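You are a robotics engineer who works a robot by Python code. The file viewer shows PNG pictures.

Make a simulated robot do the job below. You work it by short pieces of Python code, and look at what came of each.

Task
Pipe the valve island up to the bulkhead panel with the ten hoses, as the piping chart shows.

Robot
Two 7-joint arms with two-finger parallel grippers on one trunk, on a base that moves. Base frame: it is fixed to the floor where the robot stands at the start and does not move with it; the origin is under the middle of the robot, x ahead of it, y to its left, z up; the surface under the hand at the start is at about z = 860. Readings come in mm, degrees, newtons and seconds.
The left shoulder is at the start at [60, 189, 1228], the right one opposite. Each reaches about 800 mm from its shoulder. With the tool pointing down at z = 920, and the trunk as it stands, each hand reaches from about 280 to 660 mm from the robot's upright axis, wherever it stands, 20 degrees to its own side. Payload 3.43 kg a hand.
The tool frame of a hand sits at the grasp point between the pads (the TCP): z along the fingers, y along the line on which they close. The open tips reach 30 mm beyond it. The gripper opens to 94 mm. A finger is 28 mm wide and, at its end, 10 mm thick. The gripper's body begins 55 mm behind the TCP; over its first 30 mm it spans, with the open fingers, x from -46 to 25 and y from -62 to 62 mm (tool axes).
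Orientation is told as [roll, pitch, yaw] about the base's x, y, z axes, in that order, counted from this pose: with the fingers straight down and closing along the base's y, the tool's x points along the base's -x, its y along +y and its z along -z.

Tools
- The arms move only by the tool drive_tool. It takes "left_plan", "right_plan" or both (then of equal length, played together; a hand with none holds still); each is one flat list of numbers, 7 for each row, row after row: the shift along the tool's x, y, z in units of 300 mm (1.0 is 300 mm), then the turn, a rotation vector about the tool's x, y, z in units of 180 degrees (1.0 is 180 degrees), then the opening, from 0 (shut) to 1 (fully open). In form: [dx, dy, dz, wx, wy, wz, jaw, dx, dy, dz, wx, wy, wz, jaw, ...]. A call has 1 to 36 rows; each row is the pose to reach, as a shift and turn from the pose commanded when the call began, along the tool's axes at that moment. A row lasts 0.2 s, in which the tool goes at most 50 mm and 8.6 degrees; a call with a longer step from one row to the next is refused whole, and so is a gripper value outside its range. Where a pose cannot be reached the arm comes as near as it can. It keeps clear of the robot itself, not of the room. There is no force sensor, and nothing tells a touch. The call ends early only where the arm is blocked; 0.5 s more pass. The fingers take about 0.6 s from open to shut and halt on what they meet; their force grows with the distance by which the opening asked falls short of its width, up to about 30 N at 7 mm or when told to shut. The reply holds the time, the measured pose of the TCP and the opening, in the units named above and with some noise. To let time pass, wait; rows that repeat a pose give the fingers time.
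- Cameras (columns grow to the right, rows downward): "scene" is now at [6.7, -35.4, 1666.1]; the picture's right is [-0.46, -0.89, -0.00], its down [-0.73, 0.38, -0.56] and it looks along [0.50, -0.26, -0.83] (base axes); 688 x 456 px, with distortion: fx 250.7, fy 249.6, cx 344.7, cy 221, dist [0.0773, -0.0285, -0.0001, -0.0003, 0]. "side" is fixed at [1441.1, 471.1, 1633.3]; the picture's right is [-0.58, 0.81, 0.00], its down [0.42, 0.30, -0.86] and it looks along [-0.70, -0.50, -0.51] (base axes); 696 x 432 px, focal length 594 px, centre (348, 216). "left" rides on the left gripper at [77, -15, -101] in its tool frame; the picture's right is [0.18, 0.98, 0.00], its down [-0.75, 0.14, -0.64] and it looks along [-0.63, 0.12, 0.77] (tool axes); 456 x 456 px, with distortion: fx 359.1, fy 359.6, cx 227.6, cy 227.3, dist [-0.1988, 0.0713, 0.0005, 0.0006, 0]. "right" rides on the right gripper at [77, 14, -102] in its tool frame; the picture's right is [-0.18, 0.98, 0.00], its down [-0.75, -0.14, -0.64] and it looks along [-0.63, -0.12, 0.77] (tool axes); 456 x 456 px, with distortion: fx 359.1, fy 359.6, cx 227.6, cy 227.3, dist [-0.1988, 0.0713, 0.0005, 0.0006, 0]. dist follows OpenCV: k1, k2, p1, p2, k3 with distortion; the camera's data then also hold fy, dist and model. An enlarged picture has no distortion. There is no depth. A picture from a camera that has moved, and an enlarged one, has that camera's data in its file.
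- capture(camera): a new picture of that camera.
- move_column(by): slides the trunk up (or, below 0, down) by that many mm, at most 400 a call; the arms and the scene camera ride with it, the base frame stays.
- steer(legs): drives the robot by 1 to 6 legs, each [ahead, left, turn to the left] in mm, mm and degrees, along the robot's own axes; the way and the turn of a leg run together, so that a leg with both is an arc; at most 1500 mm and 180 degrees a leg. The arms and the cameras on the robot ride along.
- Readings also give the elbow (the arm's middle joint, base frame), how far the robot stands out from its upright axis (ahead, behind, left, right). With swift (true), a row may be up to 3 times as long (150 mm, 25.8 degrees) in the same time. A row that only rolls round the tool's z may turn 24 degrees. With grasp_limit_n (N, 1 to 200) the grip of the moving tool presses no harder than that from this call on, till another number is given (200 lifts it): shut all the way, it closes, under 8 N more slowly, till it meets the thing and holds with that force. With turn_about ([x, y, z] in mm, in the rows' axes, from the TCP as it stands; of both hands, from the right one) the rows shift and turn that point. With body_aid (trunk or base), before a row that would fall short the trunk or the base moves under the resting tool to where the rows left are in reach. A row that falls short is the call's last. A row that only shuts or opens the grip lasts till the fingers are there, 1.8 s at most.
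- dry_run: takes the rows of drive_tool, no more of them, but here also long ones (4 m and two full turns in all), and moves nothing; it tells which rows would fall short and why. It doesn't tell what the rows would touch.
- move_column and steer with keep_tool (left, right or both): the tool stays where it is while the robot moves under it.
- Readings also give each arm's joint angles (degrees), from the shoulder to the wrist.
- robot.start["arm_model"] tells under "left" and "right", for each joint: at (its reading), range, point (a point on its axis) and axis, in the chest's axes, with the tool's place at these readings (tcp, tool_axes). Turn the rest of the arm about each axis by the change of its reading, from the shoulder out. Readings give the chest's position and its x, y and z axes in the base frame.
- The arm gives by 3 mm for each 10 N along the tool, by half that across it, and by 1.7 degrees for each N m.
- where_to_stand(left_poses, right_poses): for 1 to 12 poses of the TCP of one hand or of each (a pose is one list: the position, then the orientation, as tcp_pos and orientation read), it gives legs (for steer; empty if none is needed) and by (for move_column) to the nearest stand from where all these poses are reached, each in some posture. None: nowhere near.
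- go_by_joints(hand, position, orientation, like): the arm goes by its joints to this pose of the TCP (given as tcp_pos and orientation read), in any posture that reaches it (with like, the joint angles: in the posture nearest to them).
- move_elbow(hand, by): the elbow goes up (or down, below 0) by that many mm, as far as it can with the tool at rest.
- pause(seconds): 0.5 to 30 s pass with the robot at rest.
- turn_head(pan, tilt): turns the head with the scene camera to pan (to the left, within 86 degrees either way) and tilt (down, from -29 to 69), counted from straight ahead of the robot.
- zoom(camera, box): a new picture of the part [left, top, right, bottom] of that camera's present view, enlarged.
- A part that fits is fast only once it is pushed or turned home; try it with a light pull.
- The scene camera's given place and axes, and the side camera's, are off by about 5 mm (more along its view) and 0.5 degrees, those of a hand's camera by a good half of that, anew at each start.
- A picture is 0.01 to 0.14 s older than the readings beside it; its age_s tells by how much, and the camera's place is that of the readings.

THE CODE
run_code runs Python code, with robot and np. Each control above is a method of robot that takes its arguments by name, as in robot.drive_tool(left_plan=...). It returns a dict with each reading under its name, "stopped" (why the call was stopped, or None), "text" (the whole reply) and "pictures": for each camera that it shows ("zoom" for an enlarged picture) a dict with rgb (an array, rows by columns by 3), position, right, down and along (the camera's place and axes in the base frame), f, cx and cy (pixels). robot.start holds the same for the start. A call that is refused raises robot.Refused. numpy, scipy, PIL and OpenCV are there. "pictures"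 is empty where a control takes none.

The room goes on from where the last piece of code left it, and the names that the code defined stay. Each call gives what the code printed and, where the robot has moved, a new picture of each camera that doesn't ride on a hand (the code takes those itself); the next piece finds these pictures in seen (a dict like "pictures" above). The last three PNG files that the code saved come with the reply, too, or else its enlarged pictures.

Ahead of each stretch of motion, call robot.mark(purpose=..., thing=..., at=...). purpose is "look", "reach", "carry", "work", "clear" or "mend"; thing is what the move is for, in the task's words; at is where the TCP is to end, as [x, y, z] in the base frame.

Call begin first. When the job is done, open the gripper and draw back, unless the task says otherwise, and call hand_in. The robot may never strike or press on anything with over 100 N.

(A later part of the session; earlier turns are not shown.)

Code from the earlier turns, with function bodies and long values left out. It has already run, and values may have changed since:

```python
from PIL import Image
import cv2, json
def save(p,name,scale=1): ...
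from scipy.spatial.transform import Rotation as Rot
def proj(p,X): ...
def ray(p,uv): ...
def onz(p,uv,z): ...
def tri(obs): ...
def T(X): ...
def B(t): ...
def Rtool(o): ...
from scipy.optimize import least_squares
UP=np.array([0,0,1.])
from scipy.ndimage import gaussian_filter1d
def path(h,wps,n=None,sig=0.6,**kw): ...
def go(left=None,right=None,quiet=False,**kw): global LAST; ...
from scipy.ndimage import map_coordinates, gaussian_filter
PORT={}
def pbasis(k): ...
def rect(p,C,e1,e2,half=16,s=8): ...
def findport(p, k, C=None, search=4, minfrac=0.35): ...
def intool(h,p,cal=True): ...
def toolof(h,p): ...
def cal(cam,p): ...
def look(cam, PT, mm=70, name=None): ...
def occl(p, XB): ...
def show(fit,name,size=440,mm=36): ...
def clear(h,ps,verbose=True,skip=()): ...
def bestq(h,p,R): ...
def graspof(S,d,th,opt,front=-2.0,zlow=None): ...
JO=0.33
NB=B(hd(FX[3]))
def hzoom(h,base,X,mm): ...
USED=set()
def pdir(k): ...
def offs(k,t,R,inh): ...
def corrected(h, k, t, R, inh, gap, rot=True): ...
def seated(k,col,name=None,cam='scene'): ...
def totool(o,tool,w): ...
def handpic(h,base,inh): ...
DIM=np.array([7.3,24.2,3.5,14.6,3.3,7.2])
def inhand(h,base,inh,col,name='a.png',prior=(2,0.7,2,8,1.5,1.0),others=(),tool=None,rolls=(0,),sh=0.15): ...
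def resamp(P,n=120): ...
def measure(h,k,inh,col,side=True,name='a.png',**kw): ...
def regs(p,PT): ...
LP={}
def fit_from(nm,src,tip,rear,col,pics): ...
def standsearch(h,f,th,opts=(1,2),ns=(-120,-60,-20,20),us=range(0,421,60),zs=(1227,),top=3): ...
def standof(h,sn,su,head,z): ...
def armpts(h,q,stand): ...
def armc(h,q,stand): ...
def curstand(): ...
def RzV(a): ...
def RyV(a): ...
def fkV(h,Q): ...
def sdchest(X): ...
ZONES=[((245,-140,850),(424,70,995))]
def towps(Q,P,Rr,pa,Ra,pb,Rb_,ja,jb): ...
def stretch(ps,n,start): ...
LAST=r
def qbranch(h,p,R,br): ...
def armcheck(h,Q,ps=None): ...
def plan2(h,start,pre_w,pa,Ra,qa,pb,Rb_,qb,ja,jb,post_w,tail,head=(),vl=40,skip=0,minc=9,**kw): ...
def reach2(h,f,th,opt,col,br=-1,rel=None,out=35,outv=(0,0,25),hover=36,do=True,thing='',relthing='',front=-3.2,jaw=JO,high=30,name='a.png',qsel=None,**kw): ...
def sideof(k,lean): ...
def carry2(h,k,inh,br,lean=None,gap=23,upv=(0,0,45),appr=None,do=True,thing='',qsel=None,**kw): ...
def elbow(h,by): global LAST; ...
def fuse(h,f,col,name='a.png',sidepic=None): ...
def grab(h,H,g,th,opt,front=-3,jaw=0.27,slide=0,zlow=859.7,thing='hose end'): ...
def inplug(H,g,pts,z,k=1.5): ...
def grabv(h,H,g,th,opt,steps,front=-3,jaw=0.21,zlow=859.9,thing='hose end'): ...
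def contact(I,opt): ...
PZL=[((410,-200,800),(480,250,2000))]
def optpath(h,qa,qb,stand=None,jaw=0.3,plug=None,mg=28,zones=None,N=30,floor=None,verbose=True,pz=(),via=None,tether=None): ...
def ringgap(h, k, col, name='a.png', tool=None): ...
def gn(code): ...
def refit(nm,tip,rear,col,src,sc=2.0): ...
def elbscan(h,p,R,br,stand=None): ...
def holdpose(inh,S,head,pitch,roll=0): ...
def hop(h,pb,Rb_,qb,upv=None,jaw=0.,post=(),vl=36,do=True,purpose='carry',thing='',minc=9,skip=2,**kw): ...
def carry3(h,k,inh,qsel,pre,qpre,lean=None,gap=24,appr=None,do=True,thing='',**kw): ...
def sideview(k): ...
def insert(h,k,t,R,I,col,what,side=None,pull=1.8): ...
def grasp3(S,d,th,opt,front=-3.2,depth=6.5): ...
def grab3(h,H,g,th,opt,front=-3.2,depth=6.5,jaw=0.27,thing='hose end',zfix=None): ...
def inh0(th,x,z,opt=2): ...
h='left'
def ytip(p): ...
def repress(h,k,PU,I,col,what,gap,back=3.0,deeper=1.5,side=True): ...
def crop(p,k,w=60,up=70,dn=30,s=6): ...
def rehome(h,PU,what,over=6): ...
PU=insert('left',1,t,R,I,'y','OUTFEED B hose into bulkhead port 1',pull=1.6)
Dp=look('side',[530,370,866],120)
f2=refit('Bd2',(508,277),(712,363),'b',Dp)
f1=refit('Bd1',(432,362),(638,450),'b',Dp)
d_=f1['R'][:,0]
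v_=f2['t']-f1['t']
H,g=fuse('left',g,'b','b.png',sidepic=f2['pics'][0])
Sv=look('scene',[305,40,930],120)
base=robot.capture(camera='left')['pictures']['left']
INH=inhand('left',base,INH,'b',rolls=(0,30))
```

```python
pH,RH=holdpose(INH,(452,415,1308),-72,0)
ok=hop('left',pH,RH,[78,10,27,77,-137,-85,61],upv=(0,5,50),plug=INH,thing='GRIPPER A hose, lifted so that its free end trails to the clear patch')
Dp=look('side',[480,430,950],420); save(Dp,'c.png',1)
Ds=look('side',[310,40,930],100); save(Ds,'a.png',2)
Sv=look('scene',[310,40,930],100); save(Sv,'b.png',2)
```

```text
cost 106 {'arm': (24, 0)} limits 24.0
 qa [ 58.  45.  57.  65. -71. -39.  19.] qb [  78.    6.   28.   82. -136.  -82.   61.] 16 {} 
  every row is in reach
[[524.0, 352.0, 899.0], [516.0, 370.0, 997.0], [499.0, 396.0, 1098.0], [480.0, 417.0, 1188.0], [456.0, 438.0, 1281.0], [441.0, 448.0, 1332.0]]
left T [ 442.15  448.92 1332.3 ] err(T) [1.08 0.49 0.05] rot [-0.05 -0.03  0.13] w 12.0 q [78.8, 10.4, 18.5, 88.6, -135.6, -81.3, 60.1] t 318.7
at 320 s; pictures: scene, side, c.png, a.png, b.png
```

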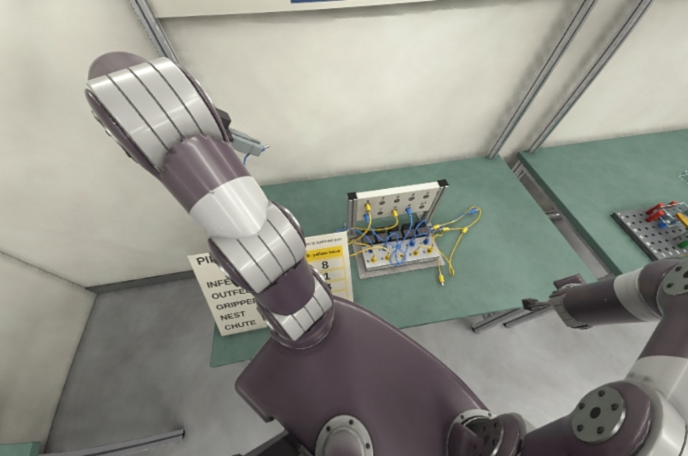

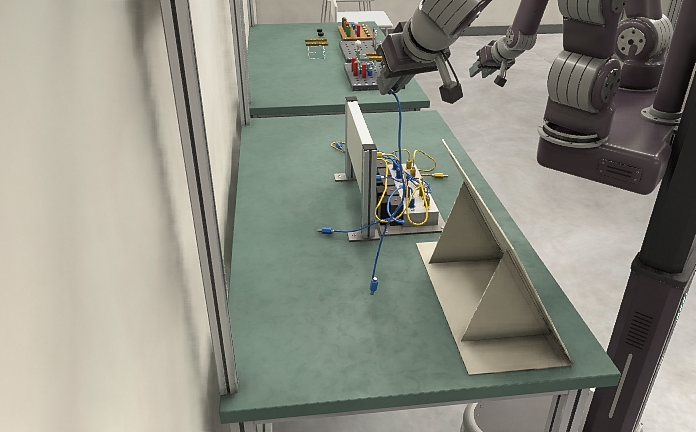

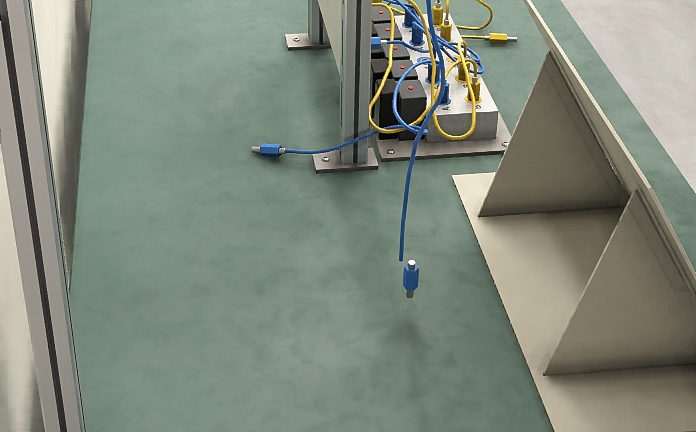

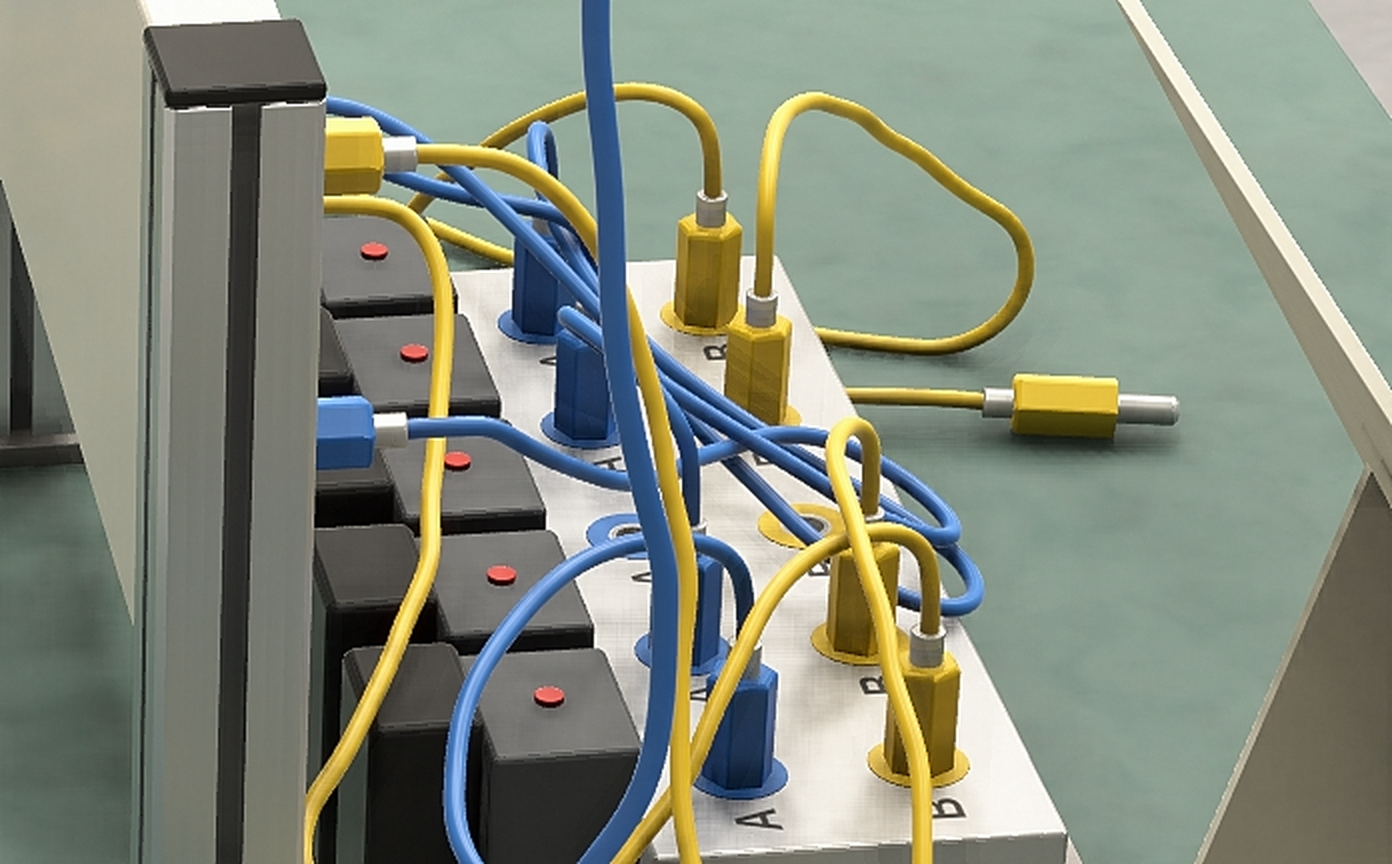

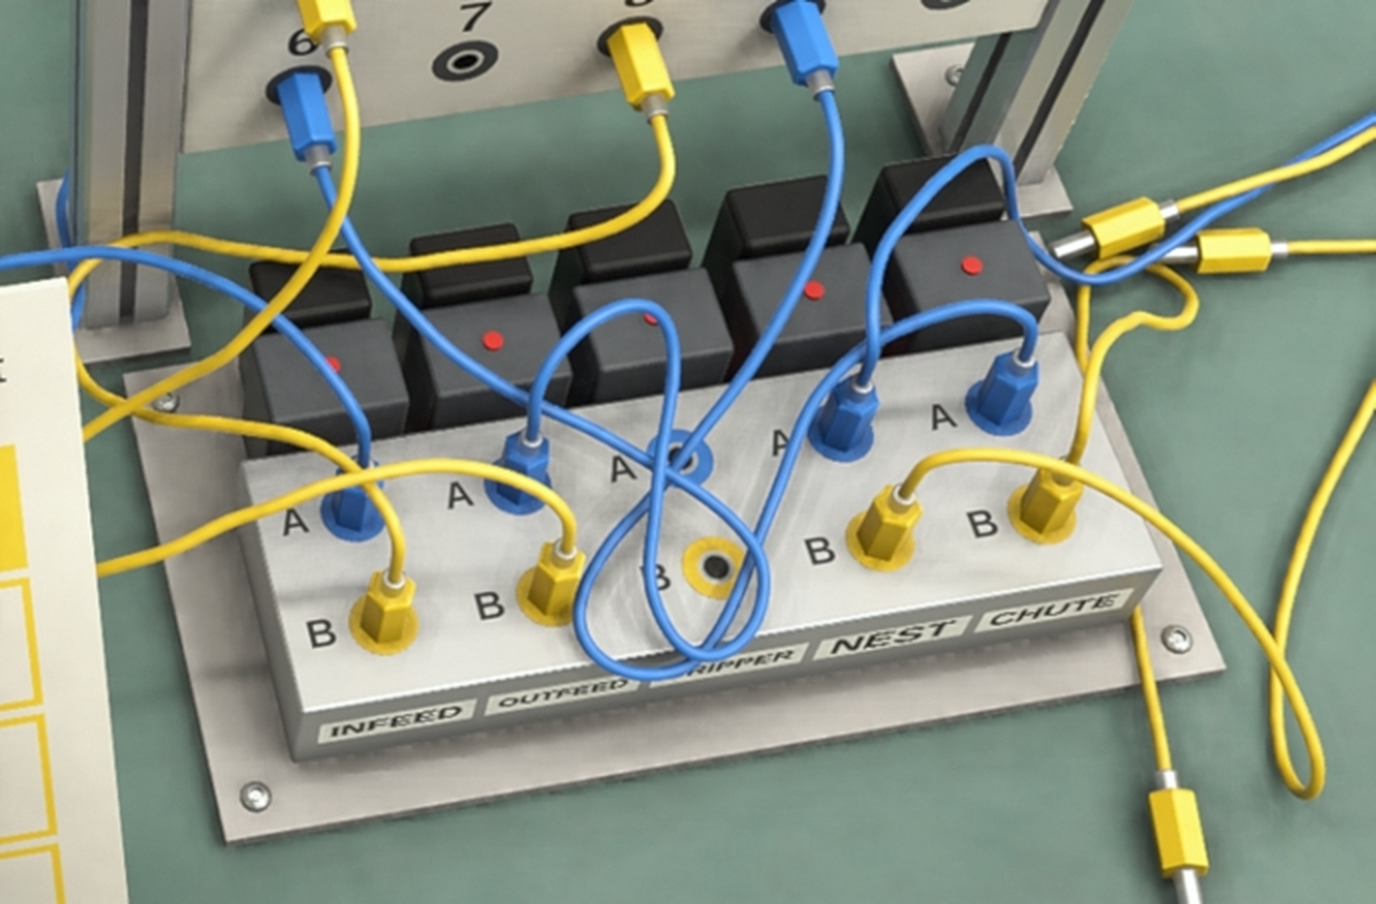

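```python
c1=np.array([(320,172),(345,235),(390,305),(450,360),(520,398),(600,440),(668,470),(730,510),(762,570),(755,625),(705,657),(665,625),(651,560),(657,480),(670,400),(668,335),(635,303),(575,325),(545,370),(533,430)])/2
c2=np.array([(408,428),(470,426),(540,455),(620,482),(700,455),(790,434),(850,445),(920,488),(955,525),(935,538),(860,505),(780,450),(700,395),(620,340),(565,315),(600,335),(660,385),(690,450),(692,525)])/2
import inspect; 
def curveN(p1,c1,p2,c2,N=40):
    n=160; a=resamp(c1,n); b=resamp(c2,n); ra=np.array([ray(p1,u) for u in a]); rb=np.array([ray(p2,u) for u in b])
    cr=np.cross(ra[:,None],rb[None]); D=np.abs(cr@(p2['position']-p1['position']))/np.linalg.norm(cr,axis=2)
    C=np.full((n,n),1e9); C[0,0]=0
    for i in range(n):
        for j in range(n):
            if i or j: C[i,j]=D[i,j]+min(C[i-1,j]+.3 if i else 1e9,C[i,j-1]+.3 if j else 1e9,C[i-1,j-1] if i and j else 1e9)
    i=j=n-1; out=[]
    while i or j:
        out.append(T(tri([(p1,a[i]),(p2,b[j])])[0])); k=np.argmin([C[i-1,j-1] if i and j else 1e9,C[i-1,j]+.3 if i else 1e9,C[i,j-1]+.3 if j else 1e9]); i,j=[(i-1,j-1),(i-1,j),(i,j-1)][k]
    print('mean miss',C[-1,-1]/len(out)); return resamp(gaussian_filter1d(np.array(out[::-1]),3,axis=0,mode='nearest'),N)
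LL1=curveN(Sv,c1,Ds,c2)
c1=np.array([(824,92),(838,160),(820,250),(770,340),(720,410),(680,460),(630,510),(590,565),(582,625),(620,668),(665,675),(710,645),(750,570),(780,480),(815,400),(860,350),(930,312),(1000,308),(1030,330),(1028,360)])/2
c2=np.array([(310,98),(400,130),(470,180),(540,250),(600,320),(690,420),(760,480),(820,535),(900,597),(950,607),(978,585),(950,548),(860,490),(760,425),(670,370),(600,290),(560,220),(548,160),(540,128),(533,160),(535,205)])/2
LL2=curveN(Sv,c1,Ds,c2)
print((LL1-PORT['A2']).round().astype(int).tolist()); print((LL2-PORT['A2']).round().astype(int).tolist())
im=np.full((900,1200,3),255,np.uint8)
def px(X): return (int(600-(X[1]-38)*4),int(450-(X[0]-322)*4))
for k_ in PORT:
    if isinstance(k_,str): cv2.circle(im,px(PORT[k_]),30,(0,0,0),1); cv2.putText(im,k_,px(PORT[k_]),0,0.5,(0,0,0))
for L_,c_ in ((LL1,(255,0,0)),(LL2,(0,0,255))):
    for a_,b_ in zip(L_[:-1],L_[1:]): cv2.line(im,px(a_),px(b_),c_,3)
    for a_ in L_[::2]: cv2.putText(im,'%d'%(a_[2]-905),(px(a_)[0]+6,px(a_)[1]),0,0.5,c_)
Image.fromarray(im).save('a.png')
```

```text
mean miss 0.5651762046059013
mean miss 0.6691876155364695
[[67, 104, 84], [58, 103, 81], [49, 100, 77], [42, 96, 72], [35, 92, 66], [28, 86, 61], [22, 80, 57], [16, 73, 54], [10, 65, 51], [5, 57, 48], [0, 49, 44], [-5, 41, 41], [-9, 33, 37], [-13, 25, 33], [-17, 17, 29], [-21, 9, 25], [-27, 1, 22], [-35, -4, 20], [-44, -7, 16], [-53, -7, 12], [-61, -3, 8], [-65, 6, 6], [-64, 16, 6], [-57, 22, 9], [-49, 24, 14], [-41, 23, 19], [-32, 22, 25], [-25, 19, 30], [-17, 17, 36], [-9, 14, 41], [-1, 11, 46], [7, 10, 52], [15, 13, 58], [18, 21, 62], [17, 31, 64], [13, 40, 64], [8, 47, 60], [3, 50, 51], [1, 51, 42], [0, 51, 32]]
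[[64, -51, 84], [55, -51, 80], [46, -49, 76], [38, -45, 71], [30, -41, 66], [23, -36, 60], [17, -31, 55], [11, -25, 49], [6, -18, 44], [0, -11, 38], [-5, -5, 34], [-10, 3, 29], [-16, 10, 26], [-21, 19, 23], [-26, 27, 20], [-32, 34, 17], [-39, 40, 12], [-47, 44, 8], [-56, 43, 4], [-64, 38, 2], [-68, 29, 0], [-67, 19, 0], [-63, 10, 1], [-56, 3, 4], [-49, -4, 7], [-42, -9, 11], [-34, -15, 15], [-26, -20, 18], [-19, -25, 22], [-12, -31, 27], [-6, -36, 32], [-1, -43, 37], [3, -51, 42], [6, -60, 47], [7, -69, 51], [6, -78, 54], [5, -88, 52], [5, -96, 47], [3, -103, 39], [2, -107, 30]]
at 320 s; pictures: a.png
```

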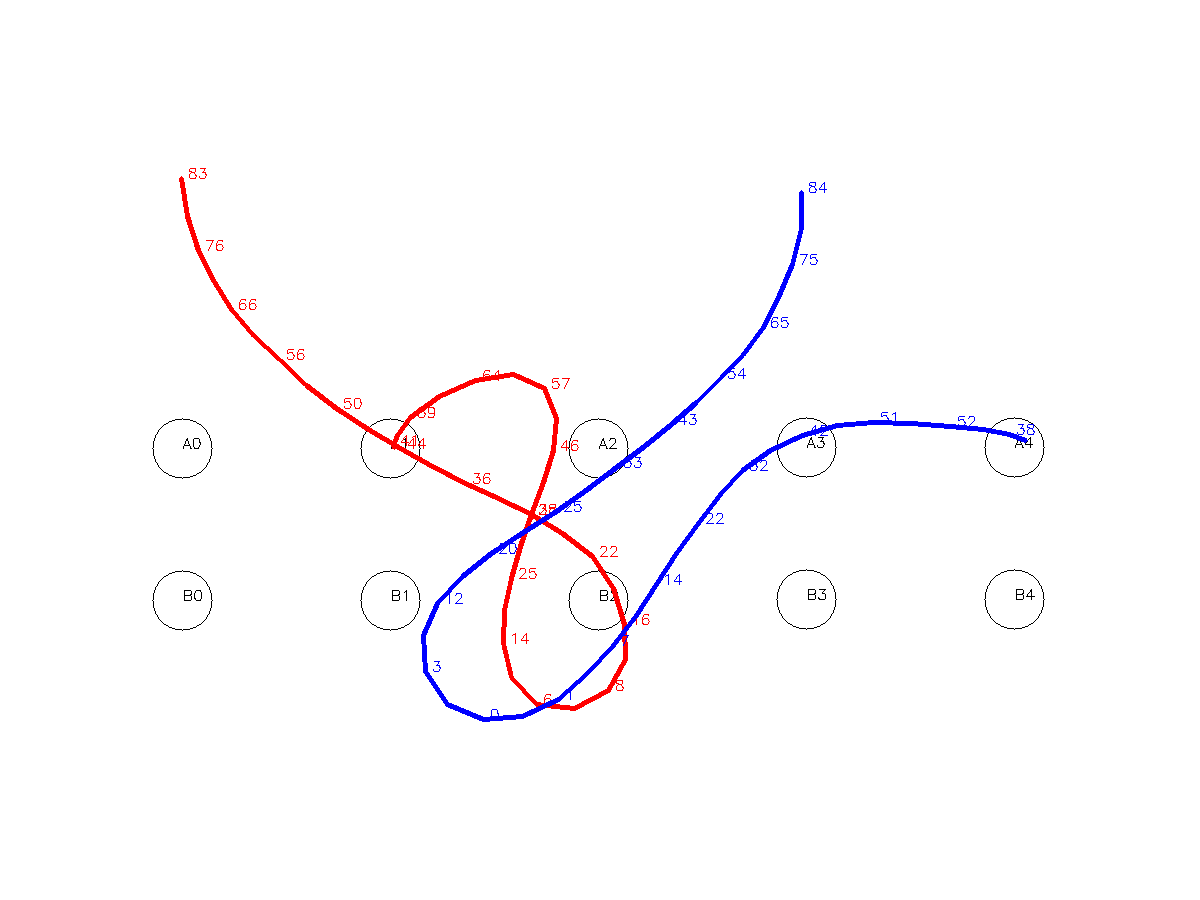

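```python
ZONES.append(((340,128,850),(424,180,1058)))
pre=[holdpose(INH,(447,385,1275),-78,-3)+(0.,0.7),holdpose(INH,(432,315,1230),-84,-14)+(0.,0.8)]
r_=carry3('left','A2',INH,[-38,25,60,85,-92,44,-10],pre,[62,5,40,70,-137,-75,72],lean=180,gap=22,appr=[(-14,-10,85),(-10,-18,48),(-10,-18,2)],pz=PZL,via=[(0.3,(385,225,1160),(0.1,0.1,0.05))],do=False)
print(np.array([T(p[0]+p[1]@(INH[0]+14.6*INH[1][:,0]))-PORT['A2'] for p in r_[0][-12:]]).round().tolist())
```

```text
to [(12, [-30, 36, 62, 68, -90, 43, -20]), (17, [-30, 31, 73, 58, 95, -43, 154])]
  cost 279 {'zone0': (23, 30)} limits 11.0
 qa [  58.   -7.   46.   82. -145.  -66.   67.] qb [-33.  27.  48.  87. -83.  43. -26.] 29 {('island', 'tip'): (24.7, 26)} 
  every row is in reach
[[441.0, 444.0, 1328.0], [436.0, 390.0, 1287.0], [425.0, 318.0, 1241.0], [398.0, 244.0, 1179.0], [371.0, 183.0, 1136.0], [345.0, 128.0, 1102.0], [321.0, 80.0, 1075.0], [290.0, 33.0, 1048.0], [288.0, 21.0, 993.0], [297.0, 37.0, 962.0]]
[[18.0, 44.0, 126.0], [12.0, 32.0, 118.0], [6.0, 18.0, 109.0], [-2.0, 5.0, 101.0], [-10.0, -6.0, 93.0], [-12.0, -13.0, 79.0], [-11.0, -17.0, 59.0], [-10.0, -18.0, 38.0], [-9.0, -17.0, 19.0], [-6.0, -10.0, 10.0], [-1.0, -2.0, 8.0], [0.0, -0.0, 7.0]]
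at 323 s; pictures: scene, side
```

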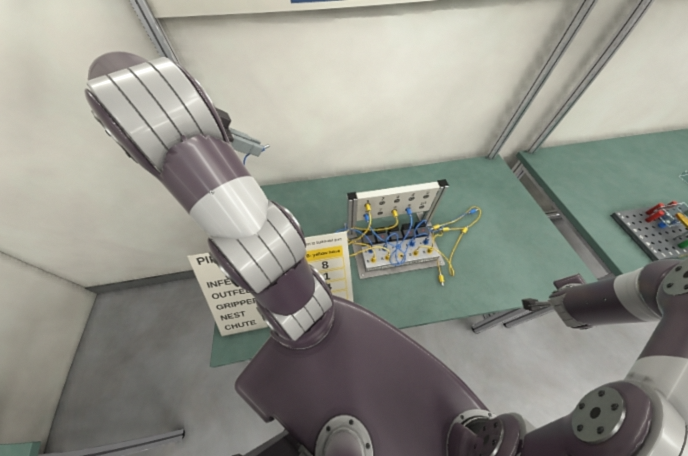

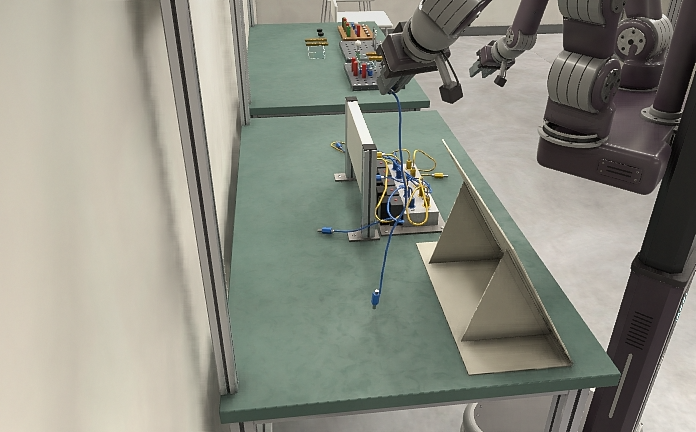

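```python
def btip(p):
    im=p['rgb'].astype(float); m=(im[...,2]-im[...,0]>60); m[:250]=False; m[:,:340]=False; m[:,440:]=False; m[350:]=False
    ys,xs=np.nonzero(m)
    if not len(ys): return None
    k=ys>ys.max()-12; return (round(float(xs[k].mean()),1),round(float(ys[k].mean()),1))
out=[]
for i in range(14):
    p=robot.capture(camera='side')['pictures']['side']; uv=btip(p); out.append(uv)
print(out); uv=(np.max(out,0)+np.min(out,0))/2
for z in (885,900,915,930): print(z,T(onz(cal('side',p),uv,z)).round())
print([T(onz(cal('side',p),np.array(u_),905)).round().tolist() for u_ in out])
```

```text
[(404.6, 309.5), (412.7, 307.2), (411.0, 303.8), (401.9, 297.6), (392.9, 292.5), (378.7, 288.7), (374.2, 289.5), (374.8, 294.9), (380.2, 300.5), (391.3, 306.6), (402.5, 309.3), (409.8, 308.1), (410.0, 305.1), (404.2, 298.9)]
885 [428. 467. 885.]
900 [432. 485. 900.]
915 [436. 503. 915.]
930 [440. 521. 930.]
[[419.0, 524.0, 905.0], [402.0, 519.0, 905.0], [403.0, 509.0, 905.0], [416.0, 489.0, 905.0], [431.0, 471.0, 905.0], [457.0, 455.0, 905.0], [466.0, 457.0, 905.0], [467.0, 474.0, 905.0], [460.0, 492.0, 905.0], [442.0, 513.0, 905.0], [422.0, 523.0, 905.0], [408.0, 521.0, 905.0], [406.0, 513.0, 905.0], [413.0, 493.0, 905.0]]
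at 328 s; pictures: none, as the robot has not moved
```

```python
pre=[holdpose(INH,(450,405,1280),-75,-1)+(0.,0.4),holdpose(INH,(432,315,1228),-84,-14)+(0.,0.8)]
ok=carry3('left','A2',INH,[-38,25,60,85,-92,44,-10],pre,[62,5,40,70,-137,-75,72],lean=180,gap=22,appr=[(-14,-10,85),(-10,-18,48),(-10,-18,1)],pz=PZL,via=[(0.3,(385,225,1160),(0.1,0.1,0.05))],thing='GRIPPER A hose to valve port GRIPPER A')
if ok is True:
    t,R,I=measure('left','A2',INH,'b'); contact(I,2)
    Dp=look('side',[370,200,900],350); save(Dp,'b.png',2)
    b=robot.capture(camera='left')['pictures']['left']; save(b,'c.png',2)
```

```text
to [(12, [-30, 36, 62, 68, -90, 43, -20]), (17, [-30, 31, 73, 58, 95, -43, 154])]
  cost 275 {'zone0': (23, 30)} limits 12.0
 qa [  58.   -3.   40.   87. -145.  -65.   66.] qb [-33.  27.  48.  87. -83.  43. -26.] 30 {('island', 'tip'): (24.7, 27)} 
  every row is in reach
[[441.0, 447.0, 1329.0], [438.0, 418.0, 1295.0], [429.0, 347.0, 1260.0], [408.0, 269.0, 1200.0], [381.0, 205.0, 1152.0], [355.0, 148.0, 1114.0], [329.0, 95.0, 1083.0], [300.0, 47.0, 1058.0], [288.0, 22.0, 1012.0], [293.0, 28.0, 964.0]]
left T [299.4   36.76 961.  ] err(T) [ 1.17 -1.75 -1.26] rot [-0.   -0.25  0.03] w 12.0 q [-30.4, 59.5, 16.5, 102.0, -102.5, 43.9, -2.3] t 337.6
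ports [] corr T [0. 0. 0.] [0. 0. 0.] res []
in hand [-6.96  0.32 40.09] theta 42.6 yaw 1.0 tip [-17.27   0.56  49.56] sd [1.55 0.19 0.48 2.84 0.7  0.5 ] [32] rms 0.90 []
tip - port (T) [-0.02 -1.51  8.41] gap of shoulder 22.49 tilt [-2.95 -1.23  0.09]
axis above low corner 6.5, low corner at -22.0, contact to -14.9, front corner -1.9
at 338 s; pictures: scene, side, a.png, b.png, c.png
```

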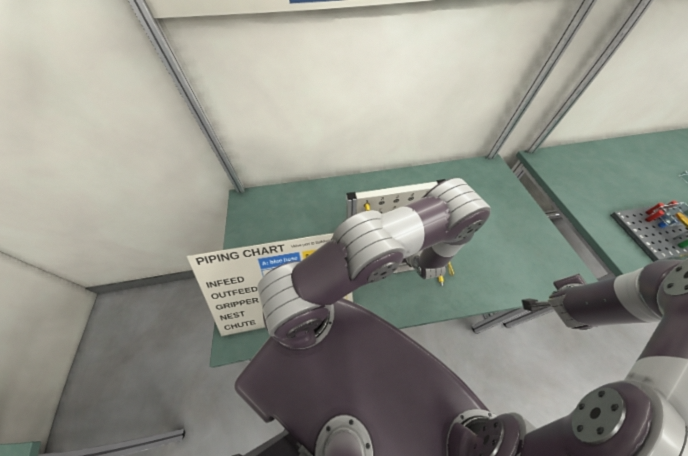

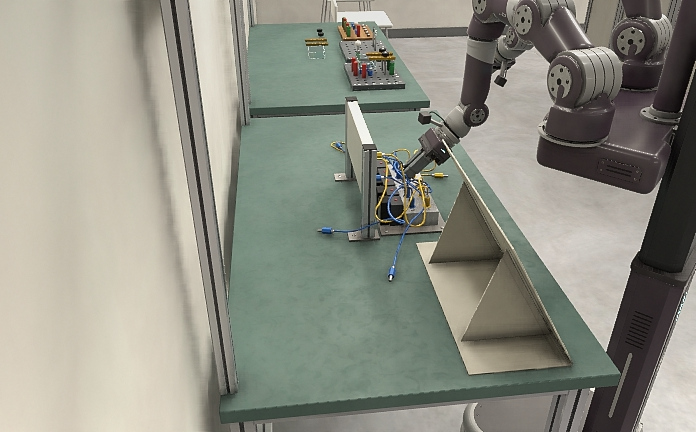

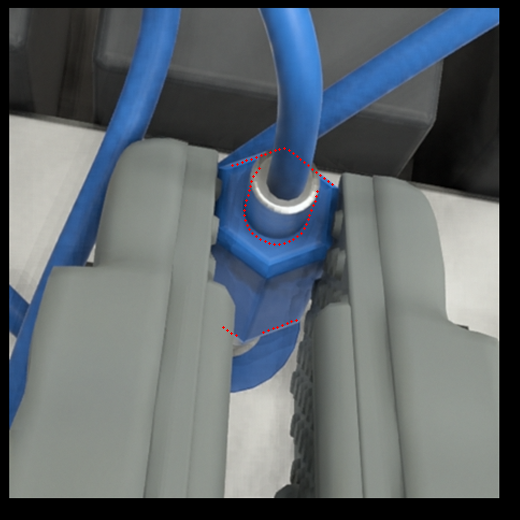

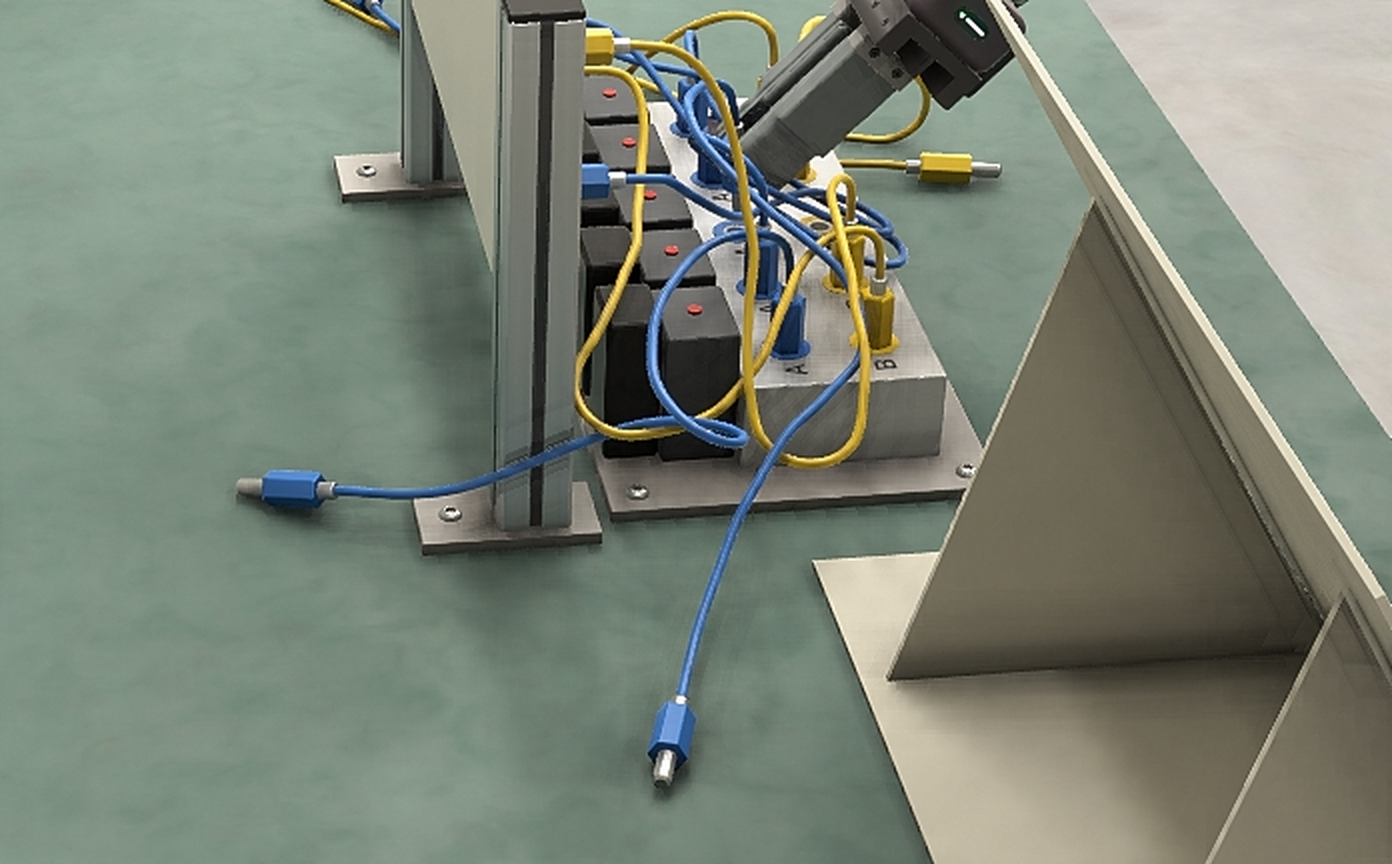

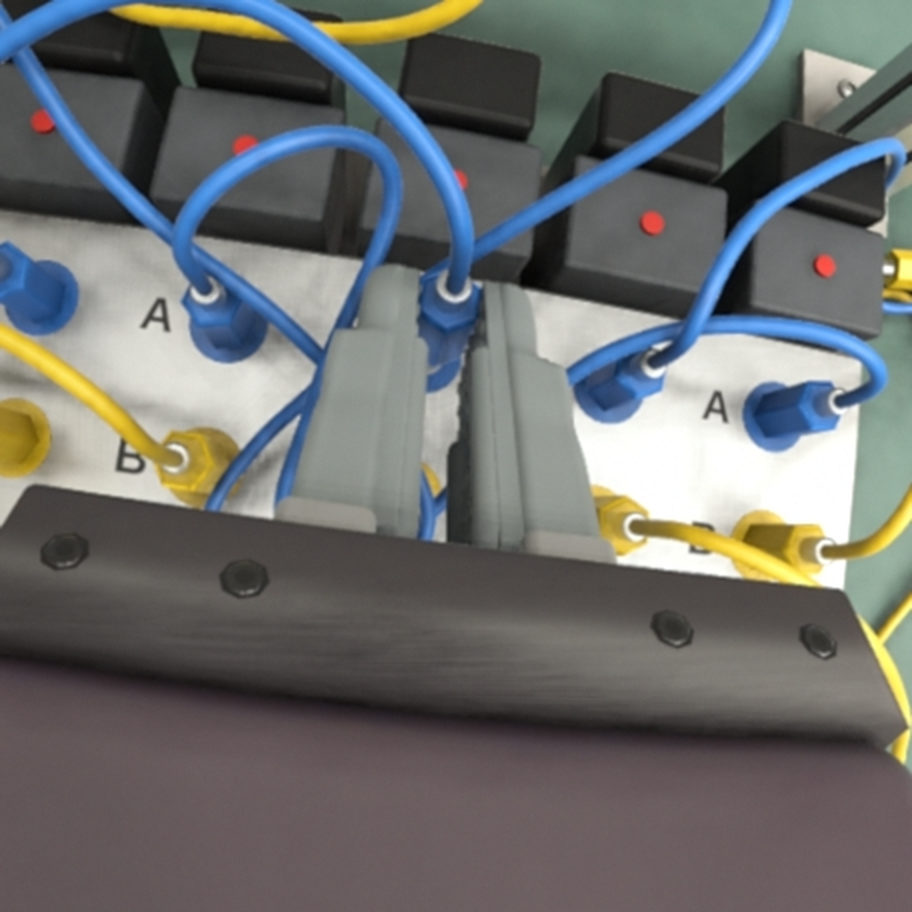

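```python
def findring(p,k,search=3,minin=22):
    e1,e2=pbasis(k); s=8; half=16; C=PORT[k]; uv=proj(p,B(C))[0]; H_,W_=p['rgb'].shape[:2]
    if not(8<uv[0]<W_-8 and 8<uv[1]<H_-8): return None
    im=rect(p,C,e1,e2,half,s).astype(np.float32); mx=im.max(2); mn=im.min(2)
    if isinstance(k,str): f_=(im[...,2]-im[...,0]) if k[0]=='A' else ((im[...,0]+im[...,1])/2-im[...,2])
    else: f_=-mx
    bg=((mx-mn)<0.22*mx+6)&(mx>0.55*np.percentile(mn,90))
    f_=gaussian_filter(f_,1.2); gy,gx=np.gradient(f_); th=np.linspace(0,2*np.pi,120,endpoint=False); cs,sn=np.cos(th),np.sin(th); c0=half*s
    samp=lambda A,x,y: map_coordinates(A,[c0+y*s,c0+x*s],order=1,mode='nearest'); bg=bg.astype(np.float32)
    g_=np.arange(-search,search+.01,0.2); X,Y=np.meshgrid(g_,g_); x=X[...,None]+10.5*cs; y=Y[...,None]+10.5*sn
    sc=(np.clip(-(samp(gx,x,y)*cs+samp(gy,x,y)*sn),-1,5)*samp(bg,x+1.2*cs,y+1.2*sn)).mean(-1); i=np.unravel_index(np.argmax(sc),sc.shape); c=np.array([X[i],Y[i]])
    for it in range(2):
        d_=np.arange(-0.8,0.81,0.04); x=c[0]+(10.5+d_[:,None])*cs; y=c[1]+(10.5+d_[:,None])*sn
        G=-(samp(gx,x,y)*cs+samp(gy,x,y)*sn); m=G.max(0); am=G.argmax(0); Wt=np.clip(G-0.6*m,0,None); dd=(Wt*d_[:,None]).sum(0)/(Wt.sum(0)+1e-9)
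        ok=(m>1.8)&(am>1)&(am<len(d_)-2)&(samp(bg,c[0]+11.8*cs,c[1]+11.8*sn)>0.5)
        if ok.sum()<minin: return None
        A=np.vstack([np.c_[cs,sn,np.ones(120)][ok],[0,0,6]]); b_=np.r_[dd[ok],0]; w=np.ones(len(b_))
        for _ in range(10): xx=np.linalg.lstsq(A*w[:,None],b_*w,rcond=None)[0]; e=A@xx-b_; w=1/np.sqrt(1+(e/0.1)**2)
        c=c+xx[:2]
    inl=np.abs(e[:-1])<0.22
    if inl.sum()<minin: return None
    pts=np.array([B(C+(c[0]+(10.5+xx[2]-ee)*a_)*e1+(c[1]+(10.5+xx[2]-ee)*b2)*e2) for a_,b2,ee in zip(cs[ok][inl],sn[ok][inl],e[:-1][inl])])
    return proj(p,pts),c,int(inl.sum())
def locate(h,keys=None,verbose=True):
    # tool pose in the fixture's frame from the free ports and from the ring edges of the filled ones
    base=robot.capture(camera=h)['pictures'][h]; c=cal(h,base); t0,Rt=toolof(h,base); c['hand']=(t0,Rt,LAST[h+'_width']); obs=[]; rg=[]
    for k in (keys or PORT):
        X=B(PORT[k]); v=X-c['position']; dist=v@c['along']; nrm=UP if isinstance(k,str) else -NB
        if dist<40 or -v@nrm/np.linalg.norm(v)<0.2 or np.linalg.norm(v)/dist>1.32: continue
        uv=proj(c,X)[0]
        if min(uv)<6 or max(uv)>450: continue
        e1,e2=pbasis(k); ring=np.array([B(PORT[k]+10*(np.cos(a)*e1+np.sin(a)*e2)) for a in np.arange(8)*np.pi/4]); oc=occl(c,ring).mean()
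        if oc>0.8: continue
        p=hzoom(h,base,X,40); f=None
        if k not in USED and oc<=0.5: f=findport(p,k,search=6,minfrac=0.45)
        if f: obs.append((k,p,f[0],f[2])); continue
        f=findring(p,k,search=3.5,minin=14 if oc>0.2 else 25)
        if f: rg.append((k,p,f[0][::2],f[2],f[1]))
    tm=(t0+np.array(LAST[h+'_tcp_pos']))/2; Rm=Rtool(LAST[h+'_orientation']); Rm=Rt@Rot.from_rotvec(Rot.from_matrix(Rt.T@Rm).as_rotvec()/2).as_matrix()
    def un(x): return tm+x[:3],Rot.from_rotvec(np.radians(x[3:])).as_matrix()@Rm
    rays=[np.array([ray(intool(h,p),u_) for u_ in uv]) for k,p,uv,n_,_ in rg]
    def ringres(t,R):
        out=[]
        for (k,p,uv,n_,_),ry in zip(rg,rays):
            o=t+R@intool(h,p)['position']; v=ry@R.T; a=pdir(k); C=B(PORT[k]); P=o+v*(((C-o)@a)/(v@a))[:,None]
            out.append(np.linalg.norm(P-C,axis=1)-10.47)
        return out
    def rs(x):
        t,R=un(x); r=[]
        for k,p,uv,fr in obs:
            X=R.T@(B(PORT[k])-t); q=intool(h,p); sc=p['f']/((X-q['position'])@q['along']); r+=list((proj(q,X)[0]-uv)/sc/(0.08/fr**2))
        for e in ringres(t,R): r+=list(e/0.5)
        return np.r_[r,x[:3]/2.5,x[3:]/0.25]
    s=least_squares(rs,np.zeros(6),loss='soft_l1'); t,R=un(s.x)
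    if verbose: print('ports',[(k,round(float(fr),1)) for k,p,uv,fr in obs],'rings',[(k,n_,round(float(np.sqrt(np.mean(e**2))),2)) for (k,p,uv,n_,_),e in zip(rg,ringres(t,R))],'corr T',T(s.x[:3]),T(s.x[3:]))
    return t,R,base
t,R,base=locate('left')
Ds=look('side',PORT['A2']+[0,0,10]); 
pics=[handpic('left',base,INH),totool(Ds,(t,R),LAST['left_width'])]
show(dict(t=INH[0],R=INH[1],D=DIM,pics=pics),'a.png',620,30); offs('A2',t,R,INH)
```

```text
ports [] rings [('A0', 77, 0.04), ('B0', 74, 0.05), ('A1', 64, 0.05), ('B1', 57, 0.06), ('A2', 26, 0.03), ('B2', 17, 0.04), ('A3', 63, 0.08), ('A4', 86, 0.05), ('B4', 53, 0.06)] corr T [-0.69 -0.39  0.1 ] [ 0.13 -0.02  0.05]
tip - port (T) [ 1.36 -1.16  6.91] gap of shoulder 21.01 tilt [0.24 0.16 0.  ]
at 338 s; pictures: a.png
```

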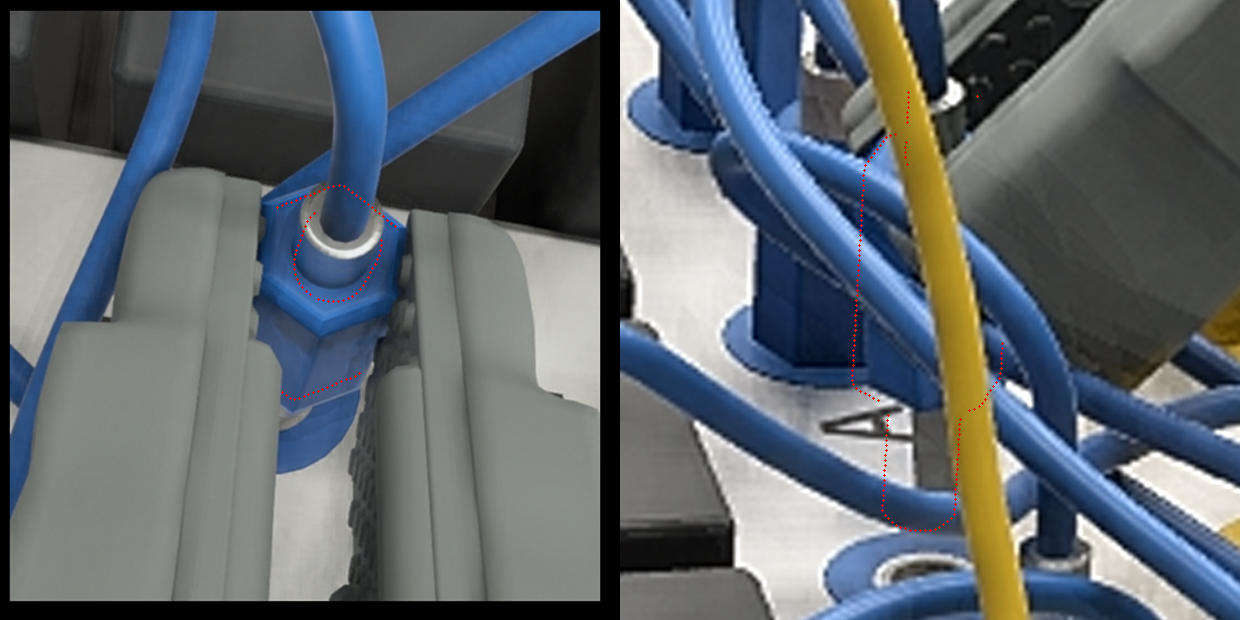

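```python
def pivot(I,deg,back=20.5):
    c_=I[0]-back*I[1][:,0]; Rr=Rot.from_rotvec(np.array([0,1.,0])*np.radians(deg)).as_matrix(); return (c_+Rr@(I[0]-c_),Rr@I[1])
best_=None
for dg in (-3,-4.5,-6):
    I0=pivot(INH,dg); I=inhand('left',base,I0,'b',prior=(0.3,0.7,1,8,2,1.0),name=None); offs('A2',t,R,I)
I=inhand('left',base,pivot(INH,-4.5),'b',prior=(0.3,0.7,1,8,2,1.0),name=None); contact(I,2)
show(dict(t=I[0],R=I[1],D=DIM,pics=pics),'a.png',620,30)
```

```text
in hand [-7.94  0.27 41.33] theta 41.4 yaw 0.4 tip [-18.44   0.36  50.59] sd [0.3  0.2  0.29 2.94 0.66 0.43] [35] rms 0.66 []
tip - port (T) [-0.8  -1.59  6.97] gap of shoulder 21.03 tilt [-4.12 -0.55  0.15]
in hand [-8.07  0.04 41.19] theta 40.9 yaw -0.0 tip [-18.66   0.03  50.35] sd [0.3  0.2  0.35 2.62 0.82 0.43] [34] rms 0.57 []
tip - port (T) [-1.13 -1.26  6.99] gap of shoulder 21.04 tilt [-4.64 -0.12  0.19]
in hand [-8.22 -0.17 41.05] theta 40.3 yaw -0.5 tip [-18.9   -0.29  50.1 ] sd [0.3  0.17 0.31 2.95 0.69 0.38] [36] rms 0.64 []
tip - port (T) [-1.48 -0.93  6.99] gap of shoulder 21.03 tilt [-5.23  0.33  0.24]
in hand [-8.07  0.06 41.2 ] theta 40.9 yaw -0.0 tip [-18.65   0.06  50.36] sd [0.3  0.21 0.36 2.74 0.83 0.44] [34] rms 0.59 []
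axis above low corner 5.8, low corner at -23.8, contact to -17.1, front corner -3.1
at 338 s; pictures: a.png
```

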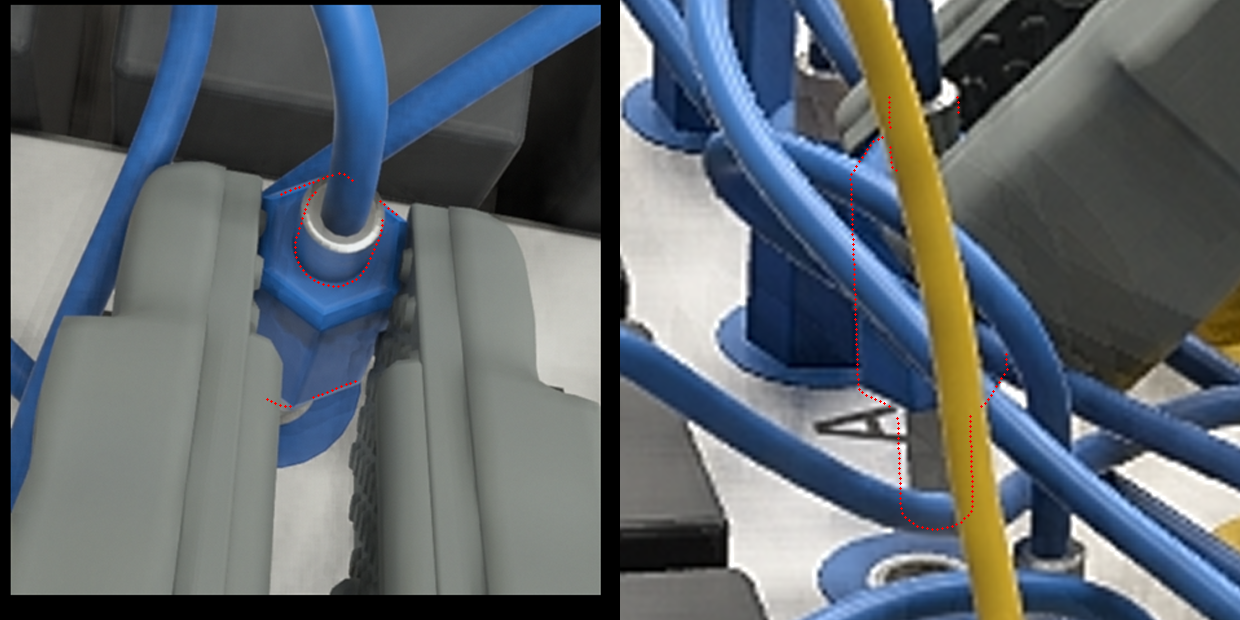

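```python
def register(p,near=None):
    e=[];w=[]
    for k in PORT:
        if not isinstance(k,str) and p.get('cam')=='side': continue
        f=findring(p,k,search=2,minin=25)
        if f:
            e1,e2=pbasis(k); X=B(PORT[k]); sc=p['f']/((X-p['position'])@p['along']); e.append((proj(p,B(PORT[k]+f[1][0]*e1+f[1][1]*e2))[0]-proj(p,X)[0])/sc); w.append(f[2]*(1 if near is None else 1/(30+np.linalg.norm(PORT[k]-near))**2))
    if not e: return None
    e=np.array(e); o=np.median(e,0) if len(e)>2 else np.average(e,0,weights=w); q=dict(p); q['position']=p['position']-o[0]*p['right']-o[1]*p['down']
    print('registered',p.get('cam'),len(e),o,e.std(0)); return q
Dr=register(Ds,PORT['A2'])
pics=[handpic('left',base,INH),totool(Dr,(t,R),LAST['left_width'])]
for nm,dg in (('a.png',-5.0),('b.png',-6.5)):
    I0=pivot(INH,dg); show(dict(t=I0[0],R=I0[1],D=DIM,pics=pics),nm,700,26); offs('A2',t,R,I0)
```

```text
registered side 8 [0.09 0.04] [0.1  0.04]
tip - port (T) [-1.66 -1.18  7.03] gap of shoulder 21.08 tilt [-4.75  0.13  0.2 ]
tip - port (T) [-2.56 -1.18  7.11] gap of shoulder 21.13 tilt [-6.25  0.12  0.34]
at 338 s; pictures: a.png, b.png
```

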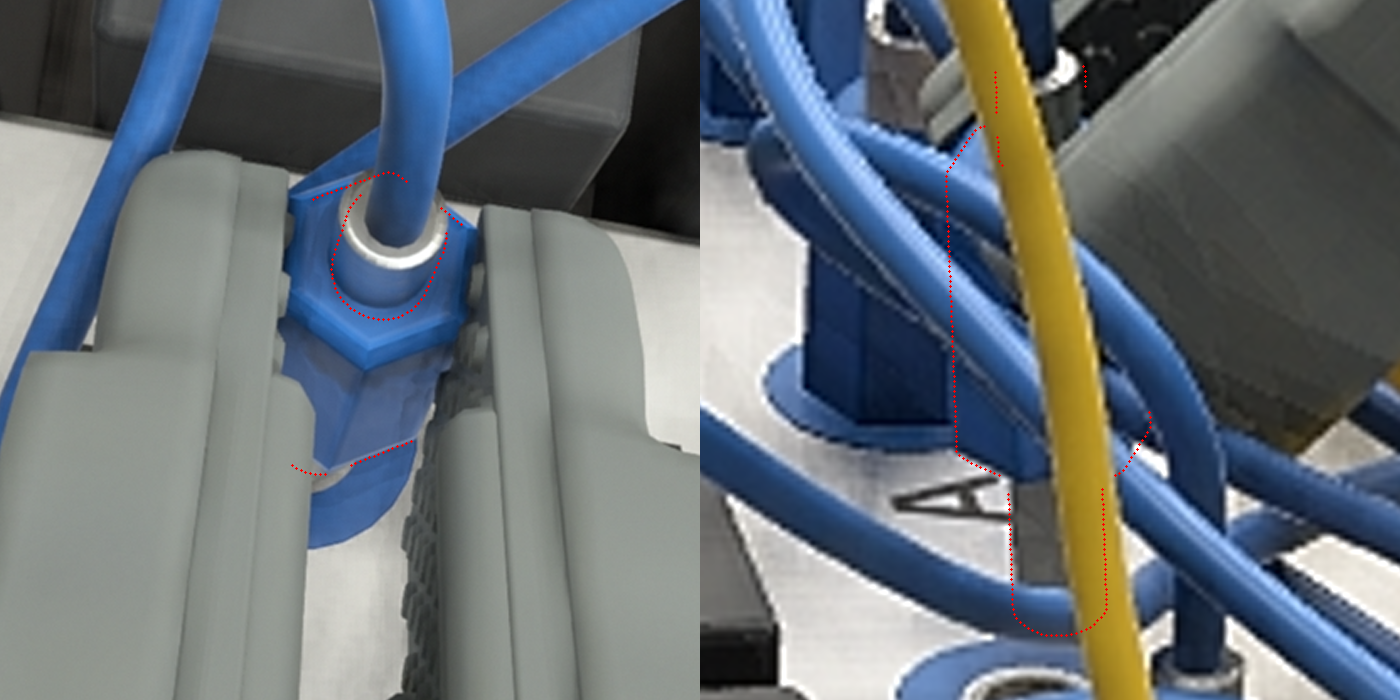

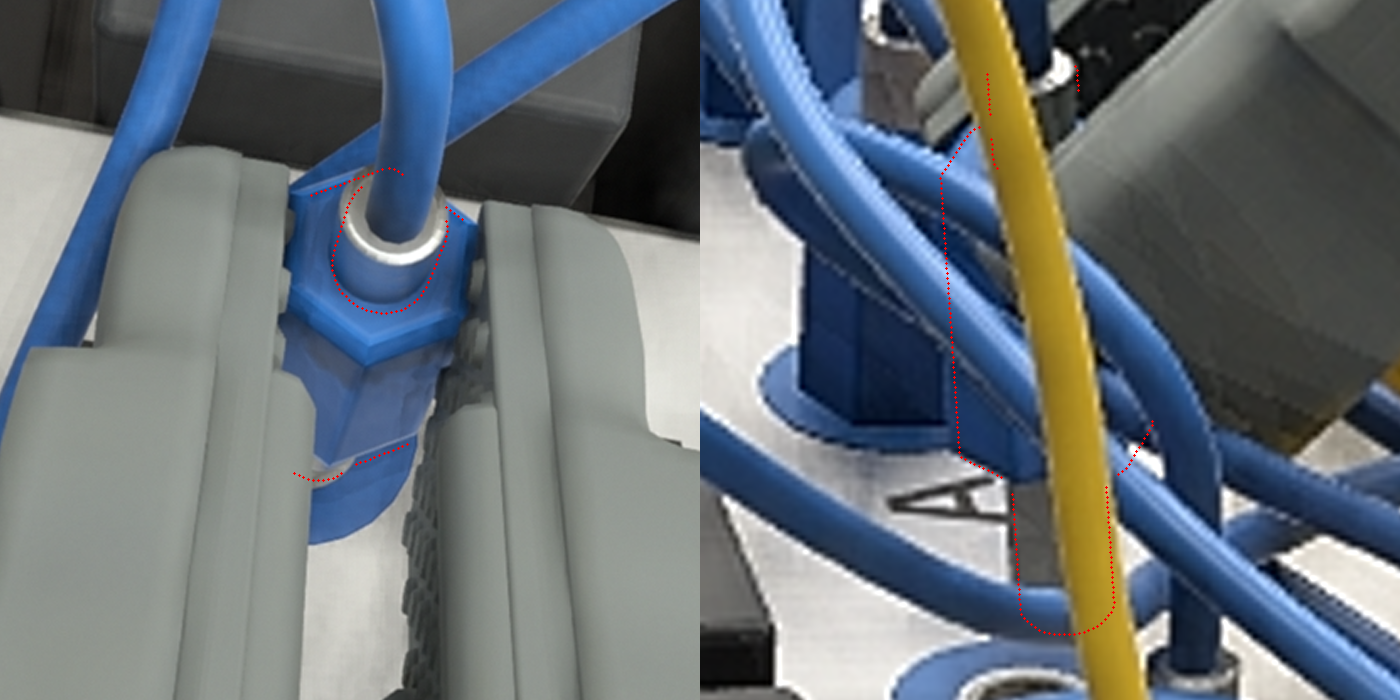

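```python
I=pivot(INH,-5.9,17.0); offs('A2',t,R,I)
cp,cR=corrected('left','A2',t,R,I,16.2,rot=False)
robot.mark(purpose='carry',thing='GRIPPER A hose into valve port GRIPPER A',at=cp.tolist()); go(quiet=True,left=path('left',[(cp,cR,0.)],vl=8,sig=0.35))
t,R,base=locate('left'); Dr=register(look('side',PORT['A2']+[0,0,10]),PORT['A2'])
pics=[handpic('left',base,INH),totool(Dr,(t,R),LAST['left_width'])]
show(dict(t=I[0],R=I[1],D=DIM,pics=pics),'a.png',700,26); offs('A2',t,R,I)
```

```text
tip - port (T) [-1.84 -1.18  7.06] gap of shoulder 21.09 tilt [-5.65  0.12  0.28]
ports [] rings [('A0', 80, 0.05), ('A1', 61, 0.05), ('B1', 50, 0.06), ('A2', 16, 0.05), ('A3', 66, 0.06), ('B3', 24, 0.06), ('A4', 86, 0.04), ('B4', 49, 0.05)] corr T [0.29 0.16 0.32] [ 0.12 -0.03  0.05]
registered side 8 [0.1  0.04] [0.09 0.02]
tip - port (T) [-0.37  0.75  2.46] gap of shoulder 16.49 tilt [-5.69  0.03  0.28]
at 338 s; pictures: scene, side, a.png
```

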